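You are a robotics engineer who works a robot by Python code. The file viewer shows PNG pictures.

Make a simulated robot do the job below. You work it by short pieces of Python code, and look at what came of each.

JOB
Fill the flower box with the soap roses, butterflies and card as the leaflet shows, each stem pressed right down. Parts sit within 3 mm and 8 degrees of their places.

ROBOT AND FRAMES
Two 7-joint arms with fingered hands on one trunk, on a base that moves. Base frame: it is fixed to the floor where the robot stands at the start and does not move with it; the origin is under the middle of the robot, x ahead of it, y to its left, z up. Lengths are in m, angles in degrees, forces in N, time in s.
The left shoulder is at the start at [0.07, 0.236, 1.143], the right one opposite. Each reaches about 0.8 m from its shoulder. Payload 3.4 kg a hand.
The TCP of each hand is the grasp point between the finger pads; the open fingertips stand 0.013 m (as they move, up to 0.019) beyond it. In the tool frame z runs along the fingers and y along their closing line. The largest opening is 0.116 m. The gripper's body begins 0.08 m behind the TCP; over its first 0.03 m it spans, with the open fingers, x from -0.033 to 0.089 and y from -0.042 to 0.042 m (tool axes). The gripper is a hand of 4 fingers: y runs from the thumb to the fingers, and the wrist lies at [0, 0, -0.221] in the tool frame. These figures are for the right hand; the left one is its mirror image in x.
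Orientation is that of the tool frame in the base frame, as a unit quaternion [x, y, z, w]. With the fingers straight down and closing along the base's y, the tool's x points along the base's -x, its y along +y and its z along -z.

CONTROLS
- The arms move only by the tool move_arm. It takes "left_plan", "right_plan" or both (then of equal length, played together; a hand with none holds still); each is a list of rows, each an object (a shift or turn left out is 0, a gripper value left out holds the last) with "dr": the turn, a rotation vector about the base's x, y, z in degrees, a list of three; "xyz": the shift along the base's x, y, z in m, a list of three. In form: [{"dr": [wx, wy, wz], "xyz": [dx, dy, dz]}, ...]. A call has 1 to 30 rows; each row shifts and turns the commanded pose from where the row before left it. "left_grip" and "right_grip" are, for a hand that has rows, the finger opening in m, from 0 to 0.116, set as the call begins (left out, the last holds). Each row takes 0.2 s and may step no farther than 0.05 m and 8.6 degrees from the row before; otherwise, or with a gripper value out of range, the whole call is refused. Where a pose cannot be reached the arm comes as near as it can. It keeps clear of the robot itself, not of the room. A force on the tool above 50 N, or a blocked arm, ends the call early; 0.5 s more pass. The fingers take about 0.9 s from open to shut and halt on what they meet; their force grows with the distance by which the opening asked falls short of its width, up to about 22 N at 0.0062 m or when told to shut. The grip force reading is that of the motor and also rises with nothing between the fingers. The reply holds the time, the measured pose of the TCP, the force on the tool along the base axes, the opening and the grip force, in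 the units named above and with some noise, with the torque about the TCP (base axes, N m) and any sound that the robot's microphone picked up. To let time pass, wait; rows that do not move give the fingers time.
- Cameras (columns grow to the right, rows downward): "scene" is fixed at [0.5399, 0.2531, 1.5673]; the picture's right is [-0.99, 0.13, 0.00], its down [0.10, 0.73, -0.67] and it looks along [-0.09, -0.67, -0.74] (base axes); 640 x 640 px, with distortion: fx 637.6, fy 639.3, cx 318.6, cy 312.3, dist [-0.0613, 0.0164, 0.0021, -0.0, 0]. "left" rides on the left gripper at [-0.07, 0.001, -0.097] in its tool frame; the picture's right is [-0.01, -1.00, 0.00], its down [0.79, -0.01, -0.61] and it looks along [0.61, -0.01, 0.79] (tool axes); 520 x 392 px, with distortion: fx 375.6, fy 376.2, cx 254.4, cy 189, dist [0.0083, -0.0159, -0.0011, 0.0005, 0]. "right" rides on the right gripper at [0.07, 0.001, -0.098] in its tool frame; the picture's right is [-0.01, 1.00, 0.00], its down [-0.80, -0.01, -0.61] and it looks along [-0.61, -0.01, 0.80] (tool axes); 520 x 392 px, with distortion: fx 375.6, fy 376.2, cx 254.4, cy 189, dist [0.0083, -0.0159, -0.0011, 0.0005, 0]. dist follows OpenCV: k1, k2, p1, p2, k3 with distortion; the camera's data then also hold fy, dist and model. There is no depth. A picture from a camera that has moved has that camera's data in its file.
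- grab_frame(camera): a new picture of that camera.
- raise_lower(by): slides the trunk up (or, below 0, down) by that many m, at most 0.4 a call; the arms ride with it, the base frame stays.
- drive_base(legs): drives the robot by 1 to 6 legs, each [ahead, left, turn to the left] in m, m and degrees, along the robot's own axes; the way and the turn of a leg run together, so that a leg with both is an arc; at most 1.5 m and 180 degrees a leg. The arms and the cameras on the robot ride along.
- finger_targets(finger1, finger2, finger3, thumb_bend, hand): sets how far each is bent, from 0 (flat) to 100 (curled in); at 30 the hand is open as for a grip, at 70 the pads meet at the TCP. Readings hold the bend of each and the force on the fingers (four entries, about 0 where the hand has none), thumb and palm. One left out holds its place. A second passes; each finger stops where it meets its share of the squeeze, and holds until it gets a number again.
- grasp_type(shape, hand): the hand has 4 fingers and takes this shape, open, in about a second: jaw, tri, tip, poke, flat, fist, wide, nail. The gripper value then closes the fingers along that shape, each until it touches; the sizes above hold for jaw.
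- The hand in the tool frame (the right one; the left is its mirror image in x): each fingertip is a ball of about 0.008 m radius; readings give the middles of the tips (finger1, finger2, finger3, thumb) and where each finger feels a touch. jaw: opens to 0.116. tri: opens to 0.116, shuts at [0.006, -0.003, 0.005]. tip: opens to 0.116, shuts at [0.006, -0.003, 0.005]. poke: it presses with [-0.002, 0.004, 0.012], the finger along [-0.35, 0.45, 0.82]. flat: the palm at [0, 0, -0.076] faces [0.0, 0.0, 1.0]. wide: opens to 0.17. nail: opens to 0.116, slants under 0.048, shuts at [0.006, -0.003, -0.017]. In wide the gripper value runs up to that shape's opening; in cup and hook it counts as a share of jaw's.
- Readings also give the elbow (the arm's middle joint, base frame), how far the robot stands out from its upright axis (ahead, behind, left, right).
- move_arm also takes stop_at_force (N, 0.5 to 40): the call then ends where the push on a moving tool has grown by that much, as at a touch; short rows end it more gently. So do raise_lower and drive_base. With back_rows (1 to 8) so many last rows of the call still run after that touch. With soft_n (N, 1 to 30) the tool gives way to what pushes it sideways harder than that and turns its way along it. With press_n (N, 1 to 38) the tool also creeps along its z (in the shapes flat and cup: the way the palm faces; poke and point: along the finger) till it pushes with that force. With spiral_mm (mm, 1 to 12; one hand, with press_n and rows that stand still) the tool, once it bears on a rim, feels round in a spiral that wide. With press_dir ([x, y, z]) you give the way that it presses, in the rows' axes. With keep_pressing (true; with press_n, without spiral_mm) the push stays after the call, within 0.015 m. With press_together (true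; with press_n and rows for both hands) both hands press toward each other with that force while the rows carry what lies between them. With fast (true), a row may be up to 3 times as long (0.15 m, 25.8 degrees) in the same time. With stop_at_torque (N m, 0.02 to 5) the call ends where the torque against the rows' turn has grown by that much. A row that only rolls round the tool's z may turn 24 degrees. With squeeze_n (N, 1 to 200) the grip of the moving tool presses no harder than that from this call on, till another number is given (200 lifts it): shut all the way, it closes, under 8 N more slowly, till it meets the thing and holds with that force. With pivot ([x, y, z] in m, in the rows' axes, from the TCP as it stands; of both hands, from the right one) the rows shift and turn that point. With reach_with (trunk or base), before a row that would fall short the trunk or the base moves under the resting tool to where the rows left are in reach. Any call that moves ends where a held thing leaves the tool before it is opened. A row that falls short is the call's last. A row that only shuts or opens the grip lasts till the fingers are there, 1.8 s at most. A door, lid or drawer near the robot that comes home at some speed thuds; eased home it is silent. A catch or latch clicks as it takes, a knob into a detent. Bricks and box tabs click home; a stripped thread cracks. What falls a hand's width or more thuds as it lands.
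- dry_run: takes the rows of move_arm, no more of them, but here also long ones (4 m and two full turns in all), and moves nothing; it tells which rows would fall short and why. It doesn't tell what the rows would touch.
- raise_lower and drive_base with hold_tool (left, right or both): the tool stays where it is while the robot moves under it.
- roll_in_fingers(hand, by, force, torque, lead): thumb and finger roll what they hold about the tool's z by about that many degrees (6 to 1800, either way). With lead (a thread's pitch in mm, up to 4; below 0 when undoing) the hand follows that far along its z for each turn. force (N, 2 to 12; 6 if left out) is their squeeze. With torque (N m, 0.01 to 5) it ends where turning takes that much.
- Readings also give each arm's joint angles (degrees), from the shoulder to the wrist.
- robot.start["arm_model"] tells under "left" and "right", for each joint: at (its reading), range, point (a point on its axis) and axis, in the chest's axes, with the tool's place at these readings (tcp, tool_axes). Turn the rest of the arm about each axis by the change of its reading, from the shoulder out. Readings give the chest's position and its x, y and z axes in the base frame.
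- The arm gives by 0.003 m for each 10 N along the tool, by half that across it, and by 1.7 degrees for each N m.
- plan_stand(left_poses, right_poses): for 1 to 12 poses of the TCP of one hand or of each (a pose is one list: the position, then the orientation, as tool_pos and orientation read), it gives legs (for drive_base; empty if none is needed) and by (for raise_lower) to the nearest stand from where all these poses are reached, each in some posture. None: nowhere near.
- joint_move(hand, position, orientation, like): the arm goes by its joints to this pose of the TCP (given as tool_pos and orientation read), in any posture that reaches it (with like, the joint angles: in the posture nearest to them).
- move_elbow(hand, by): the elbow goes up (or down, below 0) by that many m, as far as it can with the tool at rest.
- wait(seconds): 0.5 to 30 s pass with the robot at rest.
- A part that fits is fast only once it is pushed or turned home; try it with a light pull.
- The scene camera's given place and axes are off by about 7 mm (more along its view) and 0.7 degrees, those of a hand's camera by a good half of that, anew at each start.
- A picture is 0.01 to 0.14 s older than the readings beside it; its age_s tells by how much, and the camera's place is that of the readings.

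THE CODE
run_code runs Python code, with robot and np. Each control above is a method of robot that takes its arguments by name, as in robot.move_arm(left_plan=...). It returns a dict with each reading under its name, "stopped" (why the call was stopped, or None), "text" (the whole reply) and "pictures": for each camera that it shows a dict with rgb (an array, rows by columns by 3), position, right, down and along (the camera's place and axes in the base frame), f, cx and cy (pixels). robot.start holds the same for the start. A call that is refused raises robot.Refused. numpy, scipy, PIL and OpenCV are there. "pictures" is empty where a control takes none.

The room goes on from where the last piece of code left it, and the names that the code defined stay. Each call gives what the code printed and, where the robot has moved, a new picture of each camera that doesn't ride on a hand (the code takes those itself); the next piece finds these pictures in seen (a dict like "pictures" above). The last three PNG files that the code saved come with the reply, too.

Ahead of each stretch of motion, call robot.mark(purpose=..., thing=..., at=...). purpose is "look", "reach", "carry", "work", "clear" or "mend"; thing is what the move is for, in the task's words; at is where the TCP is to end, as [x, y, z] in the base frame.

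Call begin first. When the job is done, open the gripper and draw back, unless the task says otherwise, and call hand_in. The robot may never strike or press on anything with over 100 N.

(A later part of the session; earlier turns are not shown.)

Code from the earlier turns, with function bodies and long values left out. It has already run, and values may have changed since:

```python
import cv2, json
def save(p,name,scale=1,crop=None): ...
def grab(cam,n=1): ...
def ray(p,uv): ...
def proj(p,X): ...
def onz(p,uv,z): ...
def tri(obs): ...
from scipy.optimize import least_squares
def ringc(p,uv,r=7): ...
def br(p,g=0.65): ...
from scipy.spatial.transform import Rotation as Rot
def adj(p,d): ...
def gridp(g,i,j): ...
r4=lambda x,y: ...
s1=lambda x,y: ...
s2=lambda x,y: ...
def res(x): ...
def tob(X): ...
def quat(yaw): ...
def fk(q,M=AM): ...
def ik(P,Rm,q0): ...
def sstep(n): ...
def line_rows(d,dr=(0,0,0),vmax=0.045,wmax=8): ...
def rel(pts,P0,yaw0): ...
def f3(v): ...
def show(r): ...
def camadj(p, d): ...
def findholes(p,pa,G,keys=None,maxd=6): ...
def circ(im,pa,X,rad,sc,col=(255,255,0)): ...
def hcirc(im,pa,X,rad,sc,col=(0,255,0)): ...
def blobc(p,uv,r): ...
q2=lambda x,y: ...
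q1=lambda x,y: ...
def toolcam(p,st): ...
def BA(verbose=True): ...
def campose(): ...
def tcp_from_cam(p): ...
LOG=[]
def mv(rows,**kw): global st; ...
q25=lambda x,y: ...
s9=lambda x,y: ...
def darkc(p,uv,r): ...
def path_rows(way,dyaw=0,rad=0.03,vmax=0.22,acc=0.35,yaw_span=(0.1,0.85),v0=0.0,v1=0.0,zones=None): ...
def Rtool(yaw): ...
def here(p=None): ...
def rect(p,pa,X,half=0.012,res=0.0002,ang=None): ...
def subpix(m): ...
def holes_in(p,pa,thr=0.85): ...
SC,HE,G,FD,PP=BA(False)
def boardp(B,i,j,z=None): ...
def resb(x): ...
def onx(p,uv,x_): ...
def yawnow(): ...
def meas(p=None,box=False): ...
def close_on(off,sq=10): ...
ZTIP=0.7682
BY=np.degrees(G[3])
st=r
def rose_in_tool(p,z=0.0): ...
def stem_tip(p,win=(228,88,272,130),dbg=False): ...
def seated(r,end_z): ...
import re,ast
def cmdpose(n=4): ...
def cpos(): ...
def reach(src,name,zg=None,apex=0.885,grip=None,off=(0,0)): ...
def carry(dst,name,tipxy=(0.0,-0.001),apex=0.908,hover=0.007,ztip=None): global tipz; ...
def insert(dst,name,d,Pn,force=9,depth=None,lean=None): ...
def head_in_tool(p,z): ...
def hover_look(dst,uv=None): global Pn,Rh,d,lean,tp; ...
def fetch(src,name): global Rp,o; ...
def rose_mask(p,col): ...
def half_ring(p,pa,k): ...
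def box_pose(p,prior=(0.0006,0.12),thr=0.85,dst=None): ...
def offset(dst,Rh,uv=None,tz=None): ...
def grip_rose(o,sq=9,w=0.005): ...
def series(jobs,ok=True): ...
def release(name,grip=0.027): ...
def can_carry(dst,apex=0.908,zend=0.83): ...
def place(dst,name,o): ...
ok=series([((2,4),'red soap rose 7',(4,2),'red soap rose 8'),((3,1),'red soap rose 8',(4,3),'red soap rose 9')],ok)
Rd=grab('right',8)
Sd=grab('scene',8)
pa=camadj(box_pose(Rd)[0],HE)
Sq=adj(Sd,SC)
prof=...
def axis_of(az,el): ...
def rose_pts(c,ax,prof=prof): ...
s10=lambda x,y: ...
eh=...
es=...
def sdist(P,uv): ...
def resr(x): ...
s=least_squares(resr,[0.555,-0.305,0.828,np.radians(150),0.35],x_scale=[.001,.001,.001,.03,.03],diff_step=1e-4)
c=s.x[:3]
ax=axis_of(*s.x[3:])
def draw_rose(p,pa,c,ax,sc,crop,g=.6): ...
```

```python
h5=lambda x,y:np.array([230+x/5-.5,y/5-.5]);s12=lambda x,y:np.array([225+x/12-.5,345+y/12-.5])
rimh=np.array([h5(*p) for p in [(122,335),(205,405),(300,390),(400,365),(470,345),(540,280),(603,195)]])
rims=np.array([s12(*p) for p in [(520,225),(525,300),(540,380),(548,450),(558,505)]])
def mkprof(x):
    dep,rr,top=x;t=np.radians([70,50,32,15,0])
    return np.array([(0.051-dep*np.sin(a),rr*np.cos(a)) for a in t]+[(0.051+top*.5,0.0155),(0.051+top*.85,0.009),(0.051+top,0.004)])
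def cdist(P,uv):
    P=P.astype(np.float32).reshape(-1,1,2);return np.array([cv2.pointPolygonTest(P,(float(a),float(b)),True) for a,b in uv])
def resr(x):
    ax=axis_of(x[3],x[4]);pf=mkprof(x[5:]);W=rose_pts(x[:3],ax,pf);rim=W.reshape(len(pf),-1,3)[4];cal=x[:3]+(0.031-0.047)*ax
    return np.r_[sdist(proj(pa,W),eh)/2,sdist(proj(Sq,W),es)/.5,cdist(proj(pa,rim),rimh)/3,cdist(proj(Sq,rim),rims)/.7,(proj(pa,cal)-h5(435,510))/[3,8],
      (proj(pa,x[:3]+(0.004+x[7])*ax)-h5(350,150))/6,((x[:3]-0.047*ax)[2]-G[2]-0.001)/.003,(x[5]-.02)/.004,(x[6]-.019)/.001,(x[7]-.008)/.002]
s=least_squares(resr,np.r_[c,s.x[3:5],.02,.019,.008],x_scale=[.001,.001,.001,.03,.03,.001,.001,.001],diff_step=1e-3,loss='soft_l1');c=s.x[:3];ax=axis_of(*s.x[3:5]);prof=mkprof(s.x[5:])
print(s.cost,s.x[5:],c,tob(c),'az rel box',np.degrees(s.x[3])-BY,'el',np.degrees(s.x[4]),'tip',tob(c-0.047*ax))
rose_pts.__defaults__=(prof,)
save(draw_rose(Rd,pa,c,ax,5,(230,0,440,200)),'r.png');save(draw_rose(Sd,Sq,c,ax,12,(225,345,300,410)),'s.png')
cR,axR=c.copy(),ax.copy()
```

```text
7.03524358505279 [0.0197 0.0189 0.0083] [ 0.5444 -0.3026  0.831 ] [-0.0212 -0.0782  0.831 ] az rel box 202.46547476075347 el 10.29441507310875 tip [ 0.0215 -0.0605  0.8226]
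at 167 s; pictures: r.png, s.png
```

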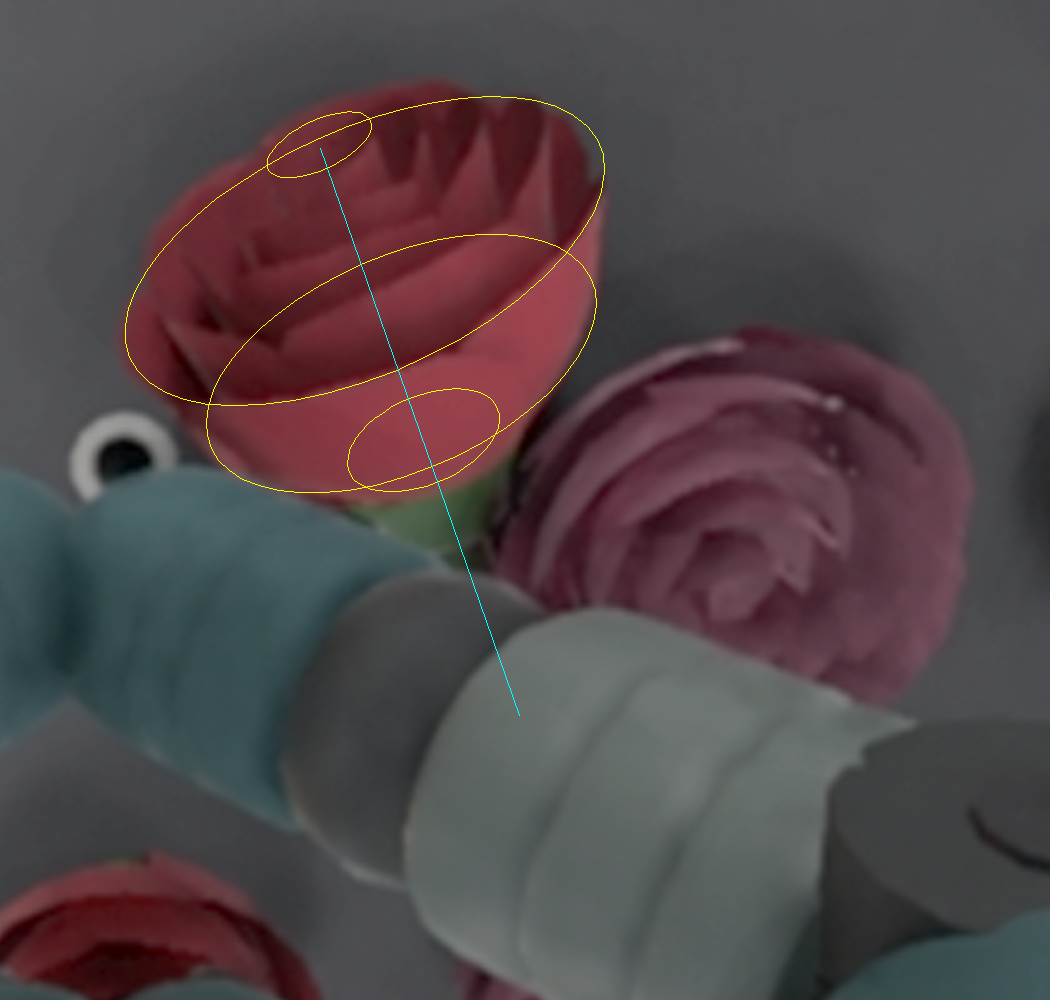

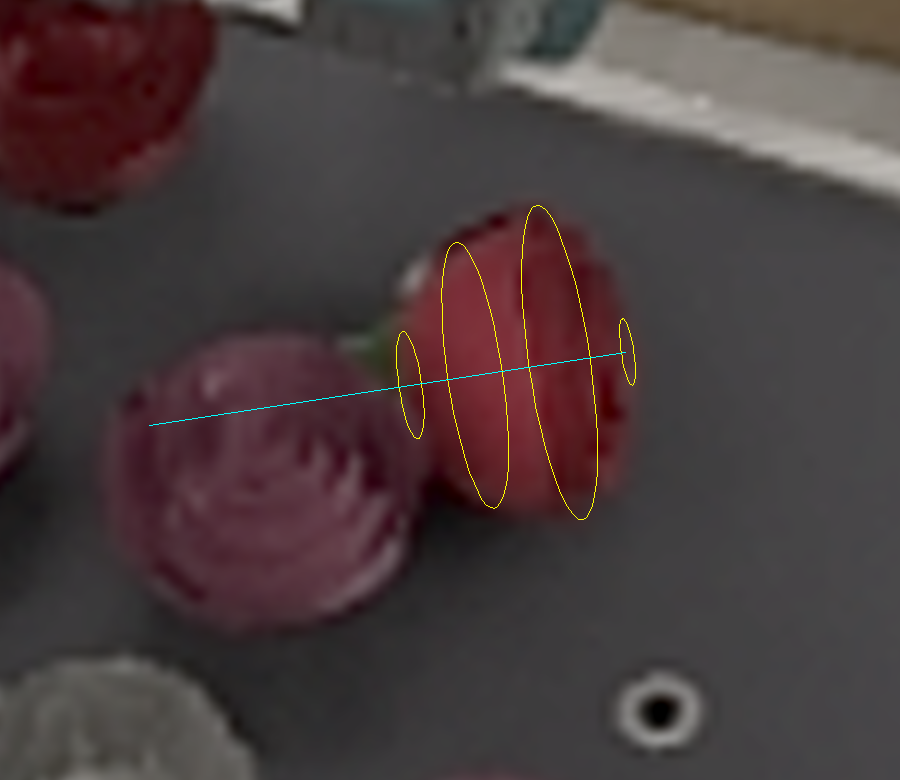

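```python
for i,l in enumerate(LOG):
    if l.get('right_touch') is not None and l['right_tool_pos'][2]<0.825 and l['right_grip_force']>3:
        for j in (i,i+1):
            m=LOG[j]
            if m.get('right_touch') is None or any(t is None for t in m['right_touch']): continue
            ft=np.array(m['right_fingertips']);tc=np.array(m['right_touch'],float);z=l['right_tool_pos'][2]
            D=[np.linalg.norm(ft[0,:2]-ft[2,:2])/2,np.linalg.norm(ft[1,:2]-ft[3,:2])/2];Dt=[np.linalg.norm(tc[0,:2]-tc[2,:2])/2,np.linalg.norm(tc[1,:2]-tc[3,:2])/2]
            print(j,'close' if j==i else ' next','z',z,'s tip',round(z-ft[:,2].mean()-ZTIP,4),'s touch',np.round(z-tc[:,2]-ZTIP,4),'r tips',np.round(D,4),'r touch',np.round(Dt,4),m['right_finger forces'][:5])
```

```text
1 close z 0.8177 s tip 0.0464 s touch [0.0473 0.0459 0.0481 0.0473] r tips [0.0218 0.0226] r touch [0.0172 0.0165] [8.2, 11.8, 7.3, 0.1, 11.2]
2  next z 0.8177 s tip 0.0462 s touch [0.047  0.0465 0.0481 0.0474] r tips [0.0221 0.0222] r touch [0.0172 0.0171] [8.4, 12.3, 8.2, 0.0, 11.1]
8 close z 0.8186 s tip 0.047 s touch [0.0472 0.0483 0.0466 0.0477] r tips [0.0235 0.023 ] r touch [0.0172 0.0175] [9.2, 8.5, 9.3, 0.0, 7.9]
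9  next z 0.8186 s tip 0.0469 s touch [0.0471 0.0473 0.0478 0.047 ] r tips [0.023 0.023] r touch [0.0178 0.0174] [9.2, 9.1, 11.6, 0.0, 8.4]
13 close z 0.8175 s tip 0.044 s touch [0.0457 0.0461 0.0456 0.0453] r tips [0.0238 0.024 ] r touch [0.017  0.0177] [1.6, 1.2, 1.5, 0.0, 1.6]
14  next z 0.8175 s tip 0.046 s touch [0.0465 0.0478 0.0461 0.0473] r tips [0.0229 0.022 ] r touch [0.0168 0.0175] [11.9, 8.1, 12.8, 0.1, 8.1]
19 close z 0.82 s tip 0.0478 s touch [0.0486 0.0495 0.0491 0.0485] r tips [0.0227 0.0227] r touch [0.0172 0.018 ] [7.3, 6.1, 9.1, 0.0, 5.0]
20  next z 0.82 s tip 0.0486 s touch [0.0497 0.0494 0.0491 0.0514] r tips [0.0224 0.0218] r touch [0.0171 0.0177] [9.3, 8.4, 11.8, 0.0, 8.5]
24 close z 0.819 s tip 0.0458 s touch [0.0468 0.0458 0.0467 0.047 ] r tips [0.0236 0.0232] r touch [0.0171 0.017 ] [4.2, 4.4, 4.0, 0.1, 4.1]
25  next z 0.819 s tip 0.0476 s touch [0.0489 0.048  0.0477 0.0491] r tips [0.0231 0.0223] r touch [0.0176 0.0176] [10.9, 11.1, 11.5, 0.0, 6.9]
29 close z 0.82 s tip 0.047 s touch [0.0475 0.0484 0.0468 0.0488] r tips [0.0237 0.0234] r touch [0.0177 0.0179] [3.2, 2.0, 4.5, 0.0, 2.4]
30  next z 0.82 s tip 0.0491 s touch [0.0488 0.051  0.0492 0.0506] r tips [0.0224 0.0202] r touch [0.0163 0.0176] [12.6, 4.9, 12.5, 0.0, 4.2]
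34 close z 0.8207 s tip 0.0485 s touch [0.0493 0.0494 0.0495 0.0493] r tips [0.0237 0.0236] r touch [0.0181 0.0171] [6.4, 6.4, 6.4, 0.0, 5.7]
35  next z 0.8207 s tip 0.0488 s touch [0.0503 0.0492 0.0494 0.0497] r tips [0.0234 0.0233] r touch [0.018  0.0168] [7.2, 7.7, 7.5, 0.1, 7.1]
39 close z 0.82 s tip 0.0489 s touch [0.0514 0.0494 0.0501 0.0492] r tips [0.0203 0.0222] r touch [0.0174 0.0174] [3.1, 10.6, 3.5, 0.1, 11.0]
40  next z 0.82 s tip 0.0492 s touch [0.0493 0.0502 0.0497 0.0496] r tips [0.0207 0.0225] r touch [0.017  0.0166] [2.4, 13.3, 3.2, 0.0, 13.8]
44 close z 0.8206 s tip 0.0493 s touch [0.0499 0.0495 0.0497 0.05  ] r tips [0.0229 0.0237] r touch [0.0175 0.018 ] [6.7, 6.2, 6.4, 0.1, 6.2]
45  next z 0.8206 s tip 0.0493 s touch [0.0507 0.0507 0.0489 0.0505] r tips [0.0229 0.0233] r touch [0.0171 0.0176] [7.5, 6.8, 7.2, 0.0, 6.8]
49 close z 0.8213 s tip 0.0489 s touch [0.0512 0.0488 0.0491 0.0489] r tips [0.0231 0.0229] r touch [0.0179 0.0168] [5.9, 4.7, 5.8, 0.0, 5.2]
50  next z 0.8213 s tip 0.0495 s touch [0.0505 0.0495 0.05   0.0515] r tips [0.0231 0.0218] r touch [0.0176 0.0178] [10.0, 8.9, 9.8, 0.0, 7.9]
54 close z 0.8196 s tip 0.0472 s touch [0.0479 0.0485 0.0489 0.0488] r tips [0.0231 0.0231] r touch [0.0173 0.0179] [6.6, 8.8, 7.0, 0.1, 6.4]
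55  next z 0.8196 s tip 0.0475 s touch [0.0485 0.0484 0.0483 0.0488] r tips [0.0222 0.0225] r touch [0.0174 0.0174] [8.1, 11.0, 8.2, 0.0, 9.3]
59 close z 0.8205 s tip 0.049 s touch [0.0492 0.0484 0.0491 0.0504] r tips [0.0228 0.0237] r touch [0.0167 0.0184] [5.9, 6.4, 6.5, 0.0, 6.4]
60  next z 0.8205 s tip 0.0491 s touch [0.0506 0.0487 0.0489 0.05  ] r tips [0.0228 0.0229] r touch [0.0175 0.0173] [8.1, 7.9, 9.0, 0.1, 7.4]
64 close z 0.8216 s tip 0.0501 s touch [0.0492 0.05   0.0512 0.0484] r tips [0.024  0.0237] r touch [0.0182 0.0177] [5.3, 5.1, 5.2, 0.0, 4.4]
at 167 s; pictures: none, as the robot has not moved
```

```python
robot.mark(purpose='mend',thing='fallen red soap rose 7',at=f3(cR))
r=robot.grasp_type(shape='tip',hand='right');st=r;show(r);print(r['right_fingertips'],r['right_bend'])
Rd2=grab('right',8);save(br(Rd2,.7),'r.png',2.5)
pa=camadj(box_pose(Rd2)[0],HE);save(draw_rose(Rd2,pa,cR,axR,5,(230,0,440,200)),'r2.png')
```

```text
t 168.2 stop None pos [0.5541, -0.3301, 0.8816] rot [ -0.4   0.5 -27.2] F [0.8, 0.7, -0.9] T [-0.01, 0.02, -0.01] gap 0.1153 0.0 ff [0.0, 0.0, 0.0, 0.0, 0.0, 0.0]
[[0.0192, 0.0624, 0.0067], [-0.0184, 0.0628, 0.0063], [-0.0196, -0.062, 0.0061], [0.0194, -0.0638, 0.0051]] [33.0, 32.0, 32.0, 30.0]
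at 168 s; pictures: scene, r.png, r2.png
```

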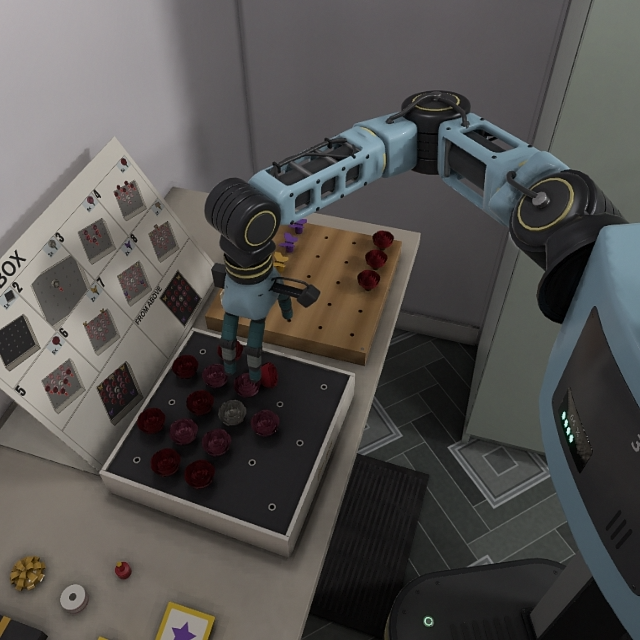

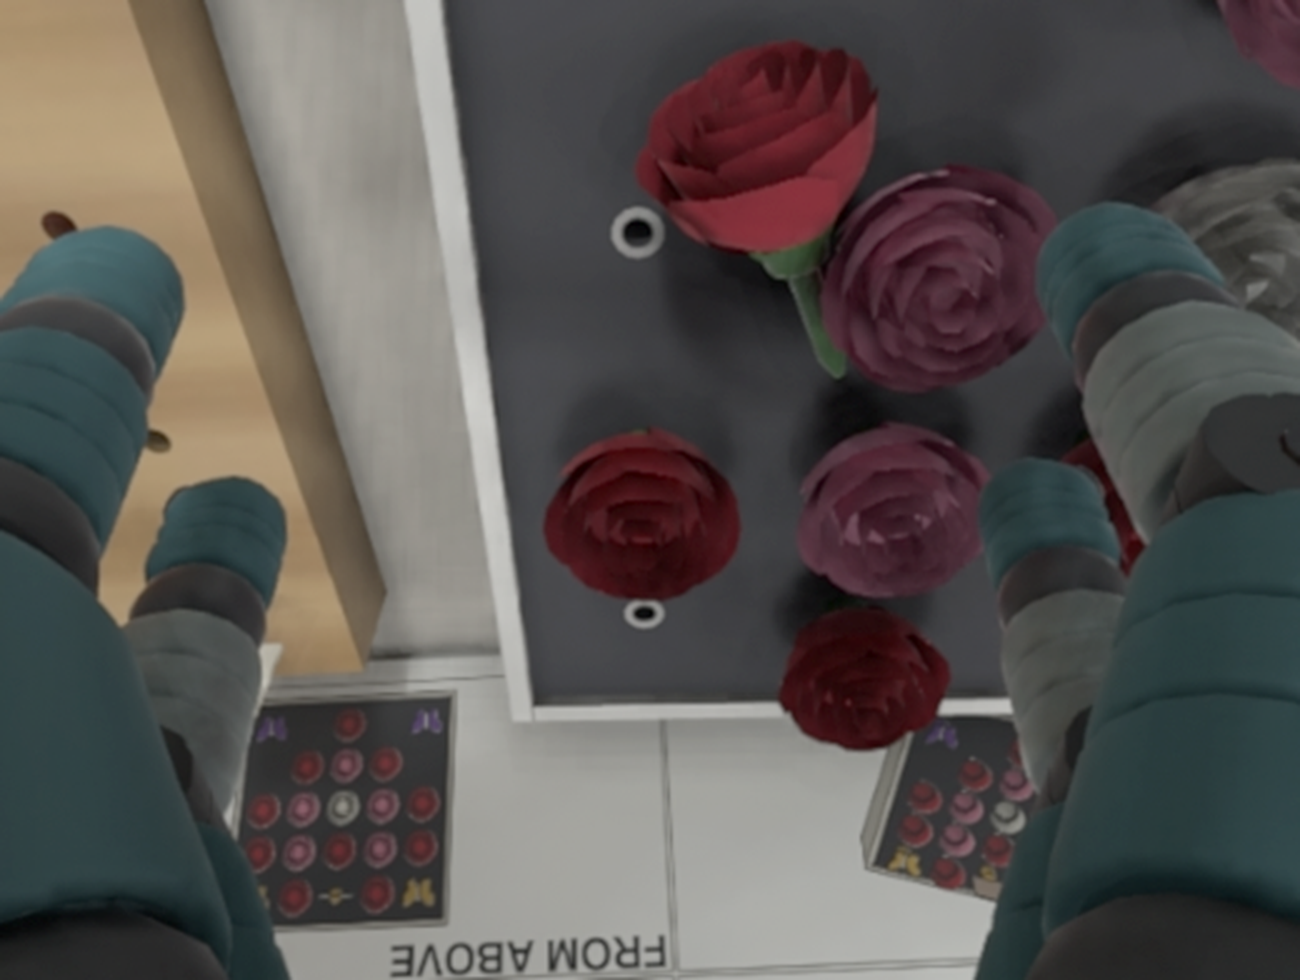

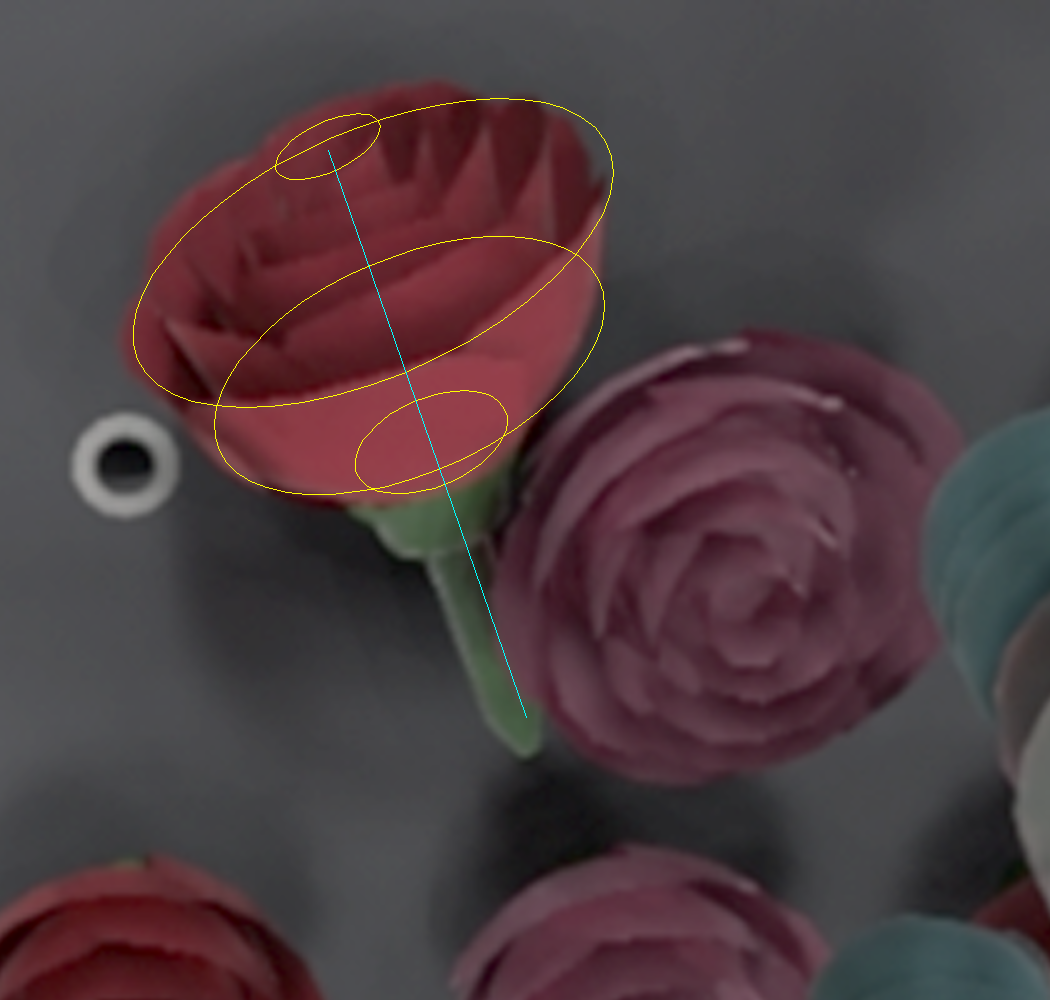

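```python
q,H=box_pose(Rd2);print(list(H));pa=camadj(q,HE)
def resr2(x):
    ax=axis_of(x[3],x[4]);o=resr(x);o[-4]=0
    return np.r_[o,(proj(pa,x[:3]-0.047*ax)-h5(527,757))/1.0,(proj(pa,x[:3]+(0.029-0.047)*ax)-h5(447,530))/[1,4]]
s=least_squares(resr2,s.x,x_scale=[.001,.001,.001,.03,.03,.001,.001,.001],diff_step=1e-3,loss='soft_l1');c=s.x[:3];ax=axis_of(*s.x[3:5]);prof=mkprof(s.x[5:])
print(s.cost,s.x[5:],c,tob(c),'az rel box',np.degrees(s.x[3])-BY,'el',np.degrees(s.x[4]),'tip',tob(c-0.047*ax))
rose_pts.__defaults__=(prof,);cR,axR=c.copy(),ax.copy()
save(draw_rose(Rd2,pa,c,ax,5,(230,0,440,200)),'r.png');save(draw_rose(Sd,Sq,c,ax,12,(225,345,300,410)),'s.png')
def Rlean(yaw,tilt):
    # tilt>0: fingers point ahead along yaw
    return Rot.from_euler('z',yaw,degrees=True).as_matrix()@Rot.from_euler('y',-tilt,degrees=True).as_matrix()@Rtool(0)
def Rnow(): return Rot.from_quat(st['right_orientation']).as_matrix()
def seg(p0,R0_,p1,R1_): return {'xyz':f3(np.array(p1)-p0),'dr':f3(np.degrees(Rot.from_matrix(R1_@R0_.T).as_rotvec()))}
def chain(poses):
    p,R=cpos(),Rnow();rows=[]
    for p1,R1_ in poses: rows.append(seg(p,R,p1,R1_));p,R=np.array(p1),R1_
    return rows
yawR=np.degrees(s.x[3])-180;Rg=Rlean(yawR,45);print(yawR,Rg[:,2])
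pg=cR-0.002*axR-Rg@np.array([0.006,-0.003,0.005])
for dst,yw in (((2,4),BY-45),((2,4),BY-90),((2,4),BY-135),((4,2),BY),((3,3),BY-45)):
  Ri=Rlean(yw,-40);h=gridp(G,*dst)
  print(dst,yw-BY,robot.dry_run(right_plan=chain([(pg-Rg[:,2]*.04+[0,0,.02],Rg),(pg,Rg),(pg+[0,0,.07],Rg),(h+[0,0,.09],Ri),(h+[0,0,.02],Ri)]))['text'].split('\n')[0])
```

```text
[(0, 4), (2, 4)]
9.892442326763147 [0.0186 0.0189 0.0099] [ 0.5452 -0.3031  0.8308] [-0.0202 -0.0783  0.8308] az rel box 201.97196535891095 el 5.532011701334567 tip [ 0.0231 -0.0608  0.8263]
-5.031721606323714 [ 0.7044 -0.062  -0.7071]
(2, 4) -45.0 right hand would fall short: row 1, 2, 3, 4 (row 1: joint 4 at its end (1 is at the shoulder); short by 0.019 m and 20.0 degrees; another posture of the arm reaches the last pose; with reach_with the robot looks for a place from which the rows are in reach)
(2, 4) -90.0 right hand would fall short: row 1, 2, 3, 4 (row 1: joint 4 at its end (1 is at the shoulder); short by 0.019 m and 20.0 degrees; another posture of the arm reaches the last pose; with reach_with the robot looks for a place from which the rows are in reach)
(2, 4) -135.0 right hand would fall short: row 1, 2, 3, 4 (row 1: joint 4 at its end (1 is at the shoulder); short by 0.019 m and 20.0 degrees; another posture of the arm reaches the last pose; with reach_with the robot looks for a place from which the rows are in reach)
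(4, 2) 0.0 right hand would fall short: row 1, 2, 3, 4 (row 1: joint 4 at its end (1 is at the shoulder); short by 0.019 m and 20.0 degrees; another posture of the arm reaches the last pose; with reach_with the robot looks for a place from which the rows are in reach)
(3, 3) -45.0 right hand would fall short: row 1, 2, 3, 4 (row 1: joint 4 at its end (1 is at the shoulder); short by 0.019 m and 20.0 degrees; another posture of the arm reaches the last pose; with reach_with the robot looks for a place from which the rows are in reach)
at 168 s; pictures: scene, r.png, s.png
```

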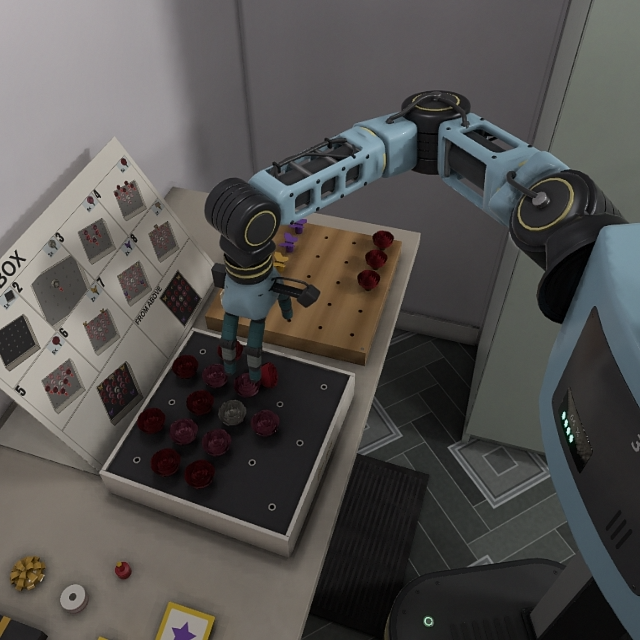

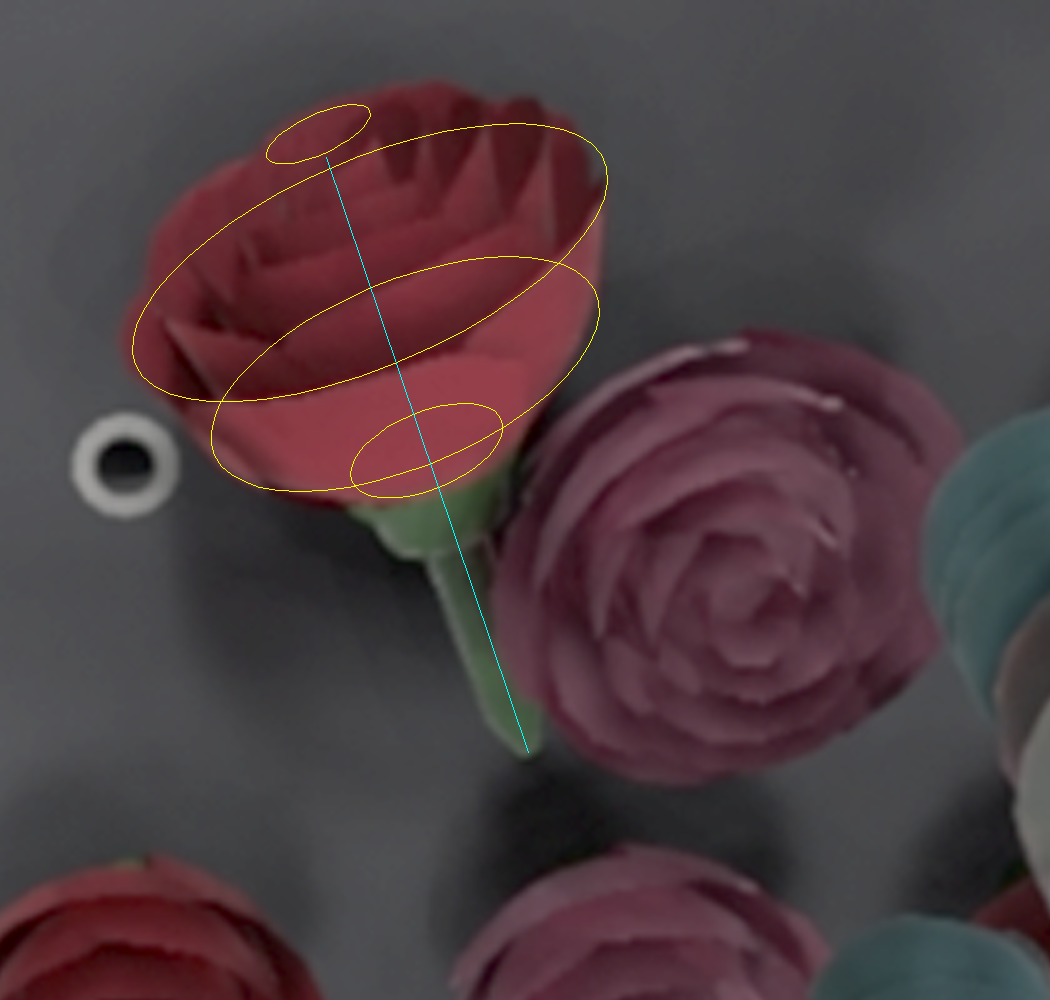

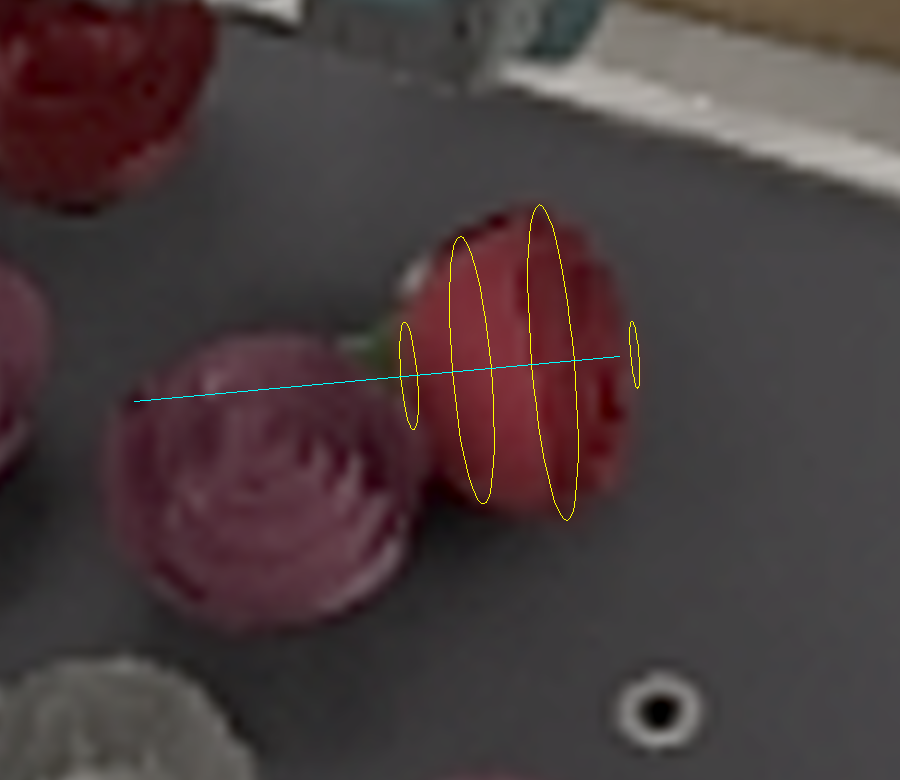

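```python
C=np.array(st['chest position']);qs=np.array(st['right_joint angles']);print(C,qs)
def ikpath(poses,dz,q0=None,n=8):
    q=qs.copy() if q0 is None else q0;p,R=cp0,Rnow();out=[]
    for p1,R1_ in poses:
        rv=Rot.from_matrix(R1_@R.T).as_rotvec()
        for u in np.linspace(0,1,n+1)[1:]:
            q,e=ik(p+(p1-p)*u-C-[0,0,dz],Rot.from_rotvec(rv*u).as_matrix()@R,q)
        out.append((np.round(q).astype(int).tolist(),round(e,1)));p,R=p1,R1_
    return out
cp0=cpos()
for dz in (0.08,0.14):
    print(dz,ikpath([(pg-Rg[:,2]*.03+[0,0,.015],Rg),(pg,Rg),(pg+[0,0,.06],Rg)],dz,n=4))
    for dst,yw in (((2,4),BY-45),((2,4),BY-90),((2,4),BY-135),((4,2),BY),((4,2),BY-45),((3,3),BY-45)):
        Ri=Rlean(yw,-43);h=gridp(G,*dst)
        print('  ',dst,yw-BY,ikpath([(pg+[0,0,.06],Rg),(h+[0,0,.09],Ri),(h+[0,0,.02],Ri)],dz,n=4)[1:])
```

```text
[0.1506 0.0186 1.141 ] [ 44.9  77.3 -47.7 115.7  81.2 -92.5 -28.2]
0.08 [([19, 92, -71, 140, -8, -52, 10], np.float64(0.0)), ([19, 84, -71, 131, -9, -50, 8], np.float64(0.0)), ([23, 93, -67, 140, 1, -51, 4], np.float64(0.0))]
   (2, 4) -45.0 [([39, 69, -51, 77, 118, -90, -20], np.float64(0.0)), ([36, 62, -54, 66, 115, -86, -27], np.float64(0.0))]
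   (2, 4) -90.0 [([35, 95, -67, 105, 139, -41, 3], np.float64(0.0)), ([31, 86, -70, 96, 141, -38, -6], np.float64(0.0))]
   (2, 4) -135.0 [([50, 103, -90, 130, 32, -17, 138], np.float64(0.0)), ([57, 93, -106, 120, -3, -15, 168], np.float64(0.0))]
   (4, 2) 0.0 [([47, 48, -58, 87, 101, -108, -26], np.float64(0.0)), ([44, 43, -61, 77, 95, -102, -34], np.float64(0.0))]
   (4, 2) -45.0 [([33, 72, -52, 106, 114, -72, 0], np.float64(0.0)), ([29, 65, -56, 96, 110, -68, -7], np.float64(0.0))]
   (3, 3) -45.0 [([35, 72, -52, 93, 118, -80, -10], np.float64(0.0)), ([32, 65, -55, 84, 115, -76, -17], np.float64(0.0))]
0.14 [([10, 82, -68, 129, -17, -50, 12], np.float64(0.0)), ([11, 75, -68, 119, -17, -47, 11], np.float64(0.0)), ([14, 84, -66, 131, -9, -50, 7], np.float64(0.0))]
   (2, 4) -45.0 [([34, 62, -49, 68, 113, -88, -25], np.float64(0.0)), ([34, 52, -52, 52, 109, -86, -35], np.float64(0.0))]
   (2, 4) -90.0 [([18, 87, -56, 97, 139, -38, -4], np.float64(0.0)), ([16, 75, -58, 85, 138, -38, -11], np.float64(0.0))]
   (2, 4) -135.0 [([33, 94, -82, 122, -2, -15, 169], np.float64(0.0)), ([-21, 77, -30, 109, -1, -13, 157], np.float64(0.0))]
   (4, 2) 0.0 [([42, 43, -57, 79, 94, -105, -33], np.float64(0.0)), ([40, 37, -61, 65, 89, -99, -42], np.float64(0.0))]
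   (4, 2) -45.0 [([25, 65, -50, 98, 108, -71, -5], np.float64(0.0)), ([23, 56, -53, 86, 105, -68, -13], np.float64(0.0))]
   (3, 3) -45.0 [([28, 65, -49, 85, 113, -78, -15], np.float64(0.0)), ([27, 56, -52, 72, 109, -76, -23], np.float64(0.0))]
at 168 s; pictures: scene
```

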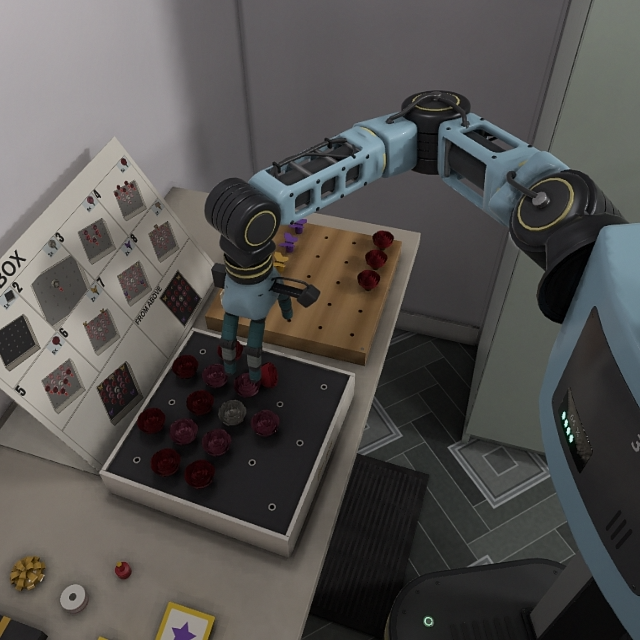

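```python
def go6(p1,R1_,vmax=0.04,wmax=8,via=None,**kw):
    p,R=cpos(),Rnow();s_=seg(p,R,p1,R1_);rows=line_rows(s_['xyz'],s_['dr'],vmax,wmax)
    t=robot.dry_run(right_plan=rows)['text'].split('\n')[0]
    if 'every row' not in t: print(t);return None
    return mv(rows,**kw)
robot.mark(purpose='mend',thing='fallen red soap rose 7',at=f3(pg))
r=robot.raise_lower(by=0.12);st=r;show(r)
pre=pg-Rg[:,2]*0.045+[0,0,0.01]
r=go6(pre,Rg,right_grip=0.046)
print(st['right_fingertips'],st['right_bend'],st['right_joint angles'])
Rd3=grab('right',6);Sd3=grab('scene',4);save(br(Rd3,.7),'r.png',2.5);save(br(Sd3,.6),'s.png',5,(200,260,420,440))
```

```text
t 170.4 stop None pos [0.5553, -0.3301, 1.0015] rot [ -0.4   0.5 -27.2] F [0.6, 0.2, 0.5] T [0.03, -0.02, -0.02] gap 0.1153 0.1 ff [0.0, 0.0, 0.0, 0.0, 0.0, 0.0]
t 172.8 stop None pos [0.5184, -0.2961, 0.8809] rot [ -0.1 -45.1  -4.9] F [-0.6, 0.0, -0.1] T [0.0, -0.01, 0.02] gap 0.0463 0.0 ff [0.1, 0.0, 0.1, 0.1, 0.1, 0.0]
  | right joints allow a turn about the tool's z of: [160.0, -180.0]
[[0.0199, 0.0312, 0.0049], [-0.0182, 0.0315, 0.0045], [-0.0186, -0.0308, 0.0056], [0.0191, -0.0307, 0.0051]] [54.0, 54.0, 54.0, 54.0] [17.4, 87.9, -74.4, 136.1, -15.2, -52.5, 12.9]
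at 173 s; pictures: scene, r.png, s.png
```

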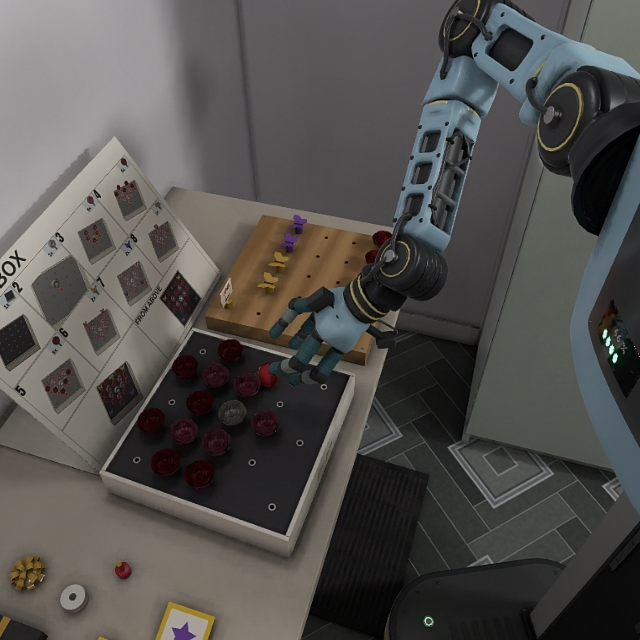

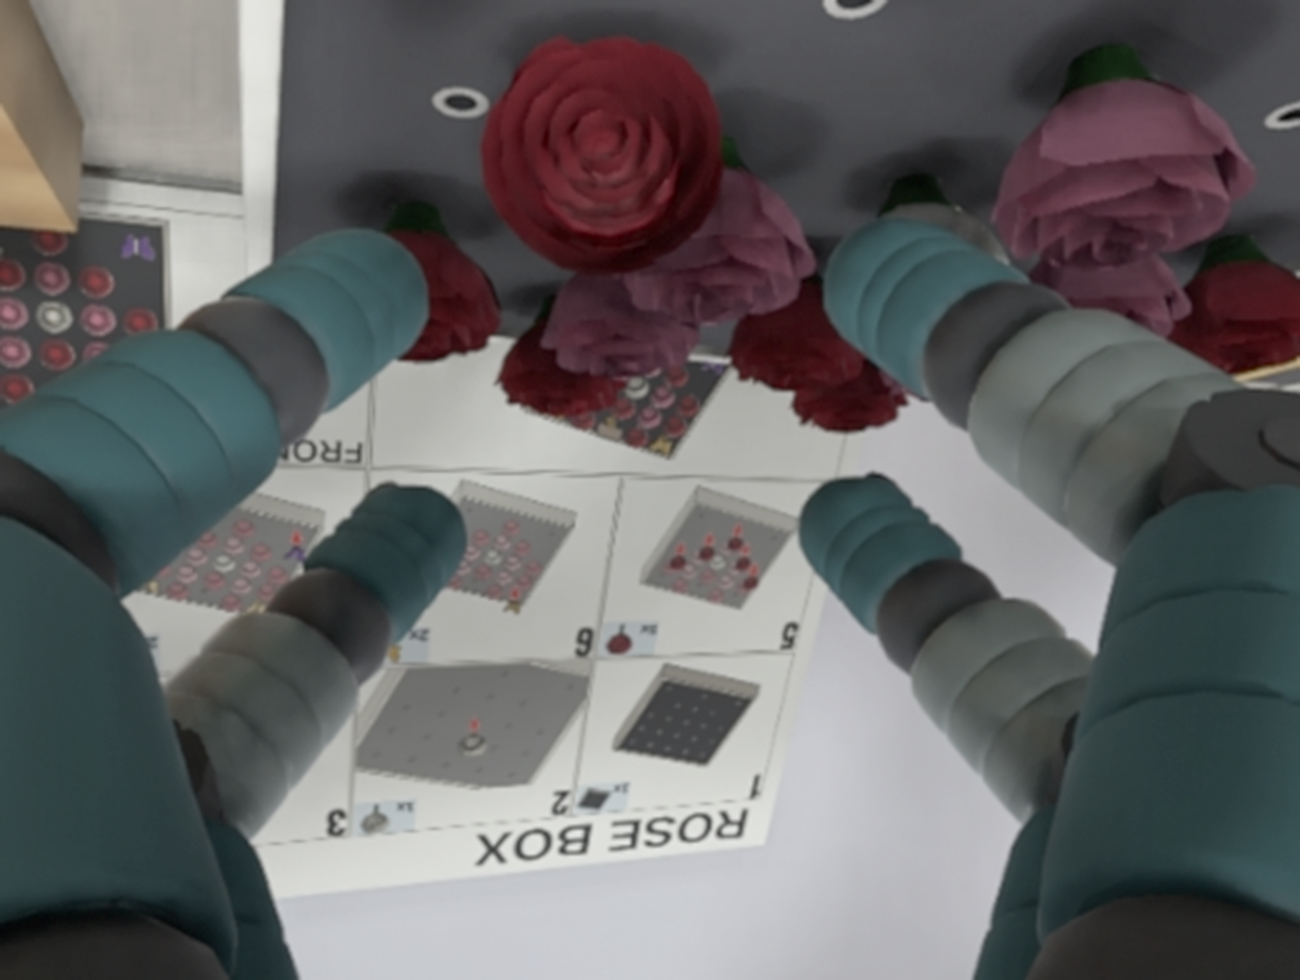

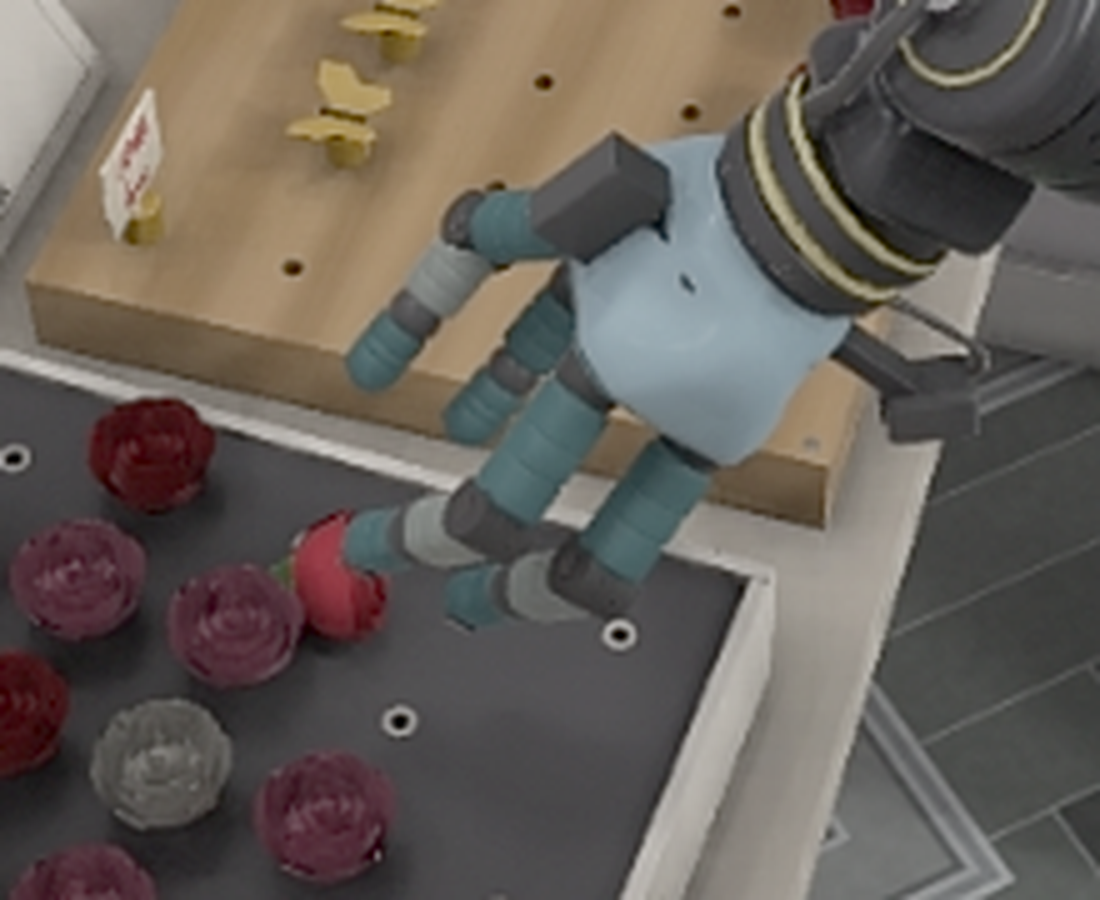

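```python
q3,H=box_pose(Rd3,thr=.8);print(list(H),tcp_from_cam(q3)[0],tcp_from_cam(Rd3)[0]);p3=camadj(q3,HE)
e3=np.array([q25(*p) for p in [(483,155),(497,105),(530,55),(565,38),(610,37),(660,43),(700,80),(720,130),(721,170),(700,215),(660,255),(600,272),(545,258),(500,215)]])
def resr3(x):
    ax=axis_of(x[3],x[4]);pf=mkprof(x[5:]);W=rose_pts(x[:3],ax,pf)
    return np.r_[resr2(x),sdist(proj(p3,W),e3)/1.5,(proj(p3,x[:3]+(0.004+x[7])*ax)-q25(600,135))/1.5]
s=least_squares(resr3,s.x,x_scale=[.001,.001,.001,.03,.03,.001,.001,.001],diff_step=1e-3,loss='soft_l1');c=s.x[:3];ax=axis_of(*s.x[3:5]);prof=mkprof(s.x[5:])
print(s.cost,s.x[5:],c,tob(c),'az rel box',np.degrees(s.x[3])-BY,'el',np.degrees(s.x[4]),'tip',tob(c-0.047*ax))
rose_pts.__defaults__=(prof,);cR,axR=c.copy(),ax.copy();yawR=np.degrees(s.x[3])-180
save(draw_rose(Rd3,p3,c,ax,5,(160,0,340,140)),'r.png')
PIN=np.array([0.019,0,0.0045]);Rg=Rlean(yawR,55);pin=cR-0.003*axR;pg=pin-Rg@PIN;print(pg)
for cn in [(0.089,0,-0.08),(0.089,0,-0.10),(0.089,0,-0.11),(0.05,0,-0.22)]: print(tob(pg+Rg@np.array(cn)))
for dst,yw in (((2,4),BY-120),((2,4),BY-45),((4,2),BY-45),((3,3),BY-45)):
  Ri=Rlean(yw,-33);h=gridp(G,*dst)-Ri@PIN
  print(dst,yw-BY,robot.dry_run(right_plan=chain([(pg-Rg[:,2]*.025+[0,0,.005],Rg),(pg,Rg),(pg+[0,0,.04],Rg),(h+[0,0,.10],Ri),(h+[0,0,.016],Ri)]))['text'].split('\n')[0])
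```

```text
[(2, 4)] [ 0.5186 -0.2976  0.8809] [ 0.5188 -0.2975  0.8813]
16.34145686263296 [0.0189 0.0189 0.0095] [ 0.5451 -0.3034  0.8297] [-0.0201 -0.0787  0.8297] az rel box 202.86719433839284 el 6.678230845699755 tip [ 0.0229 -0.0605  0.8242]
[ 0.5553 -0.3042  0.8475]
[-0.1182 -0.12    0.8204]
[-0.1333 -0.1264  0.8319]
[-0.1408 -0.1296  0.8377]
[-0.2032 -0.1559  0.9327]
(2, 4) -120.00000000000001 every row is in reach
(2, 4) -45.0 every row is in reach
(4, 2) -45.0 every row is in reach
(3, 3) -45.0 every row is in reach
at 173 s; pictures: scene, r.png
```

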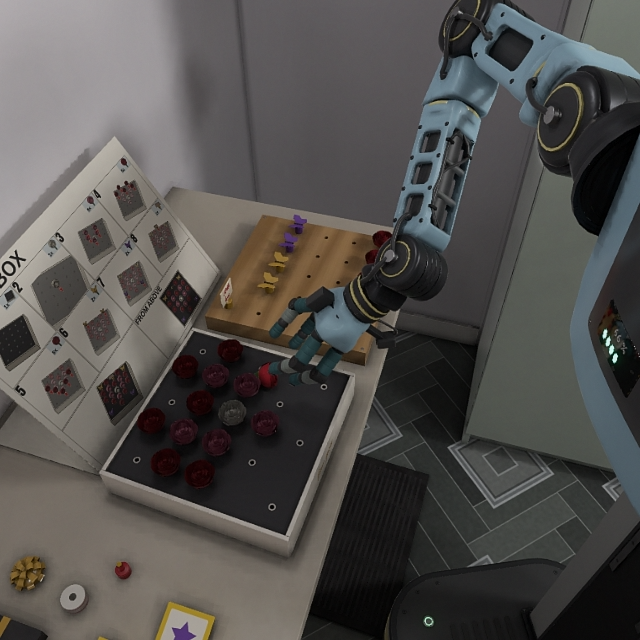

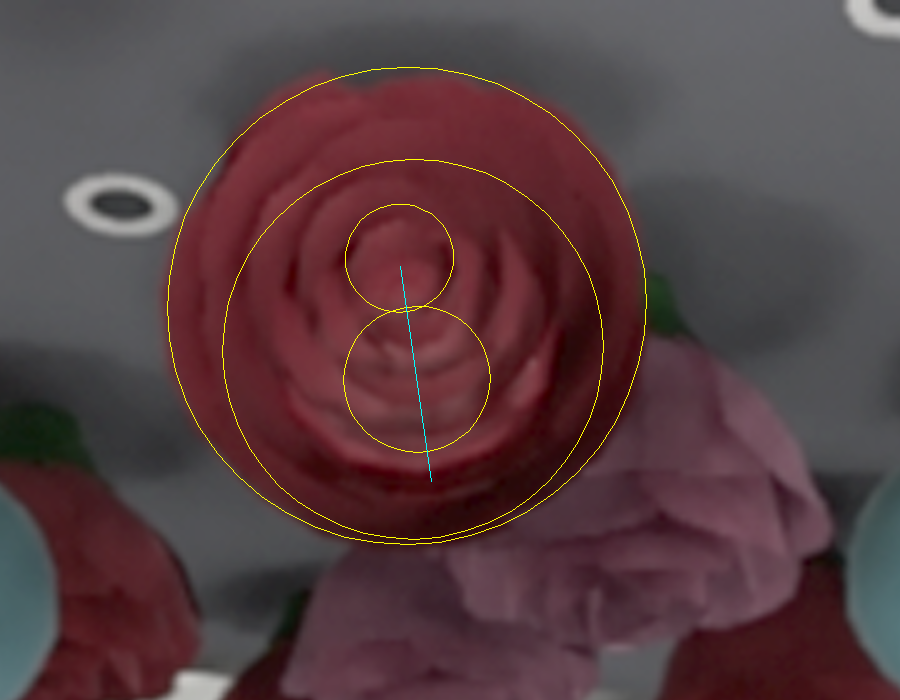

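```python
r=robot.finger_targets(finger2=8,finger3=8,hand='right');st=r;show(r);print(r['right_fingertips'],r['right_bend'])
Rg=Rlean(yawR,52);pin=cR-0.003*axR;pg=pin-Rg@PIN
def cmdpose(n=4):
    out=[]
    for k in range(n):
        e=(k+.5)/n*0.001-0.0005
        t=robot.dry_run(right_plan=[{'xyz':[e,e,e]}])['text'];f=np.array(ast.literal_eval(t[t.find('[['):t.find(']]')+2]));out.append(f.mean(0)-e)
    return np.mean(out,0)-Rnow()@np.mean(st['right_fingertips'],0)
print(cpos(),meas(),pg)
a=(cpos()+meas())/2;mid=pg-Rg[:,2]*0.02+[0,0,0.003]
s1_=seg(a,Rnow(),mid,Rg);rows=line_rows(s1_['xyz'],s1_['dr'],0.012,3)
r=mv(rows,stop_at_force=4)
Rd4=grab('right',6);save(br(Rd4,.7),'r.png',2.5);print(meas(Rd4),mid)
```

```text
t 174.1 stop None pos [0.5186, -0.2962, 0.881] rot [ -0.1 -45.1  -4.9] F [0.3, 0.1, 0.1] T [0.01, 0.0, -0.02] gap 0.0474 0.0 ff [0.0, 0.0, 0.0, 0.0, 0.0, 0.0]
[[0.0199, 0.0312, 0.0049], [-0.0191, 0.0519, 0.0032], [-0.0185, -0.0507, 0.0035], [0.0191, -0.0307, 0.0051]] [54.0, 40.0, 40.0, 54.0]
[ 0.5165 -0.2977  0.8808] [ 0.5186 -0.2973  0.8812] [ 0.5562 -0.3042  0.8471]
t 176.0 stop None pos [0.5404, -0.3026, 0.8622] rot [ -0.2 -52.   -3.7] F [-0.5, 0.0, 0.0] T [-0.02, 0.0, 0.04] gap 0.0474 0.0 ff [0.1, 0.1, 0.0, 0.1, 0.0, 0.0]
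  | right joints allow a turn about the tool's z of: [150.0, -190.0]
[ 0.5404 -0.3034  0.8624] [ 0.5405 -0.3031  0.8624]
at 176 s; pictures: scene, r.png
```

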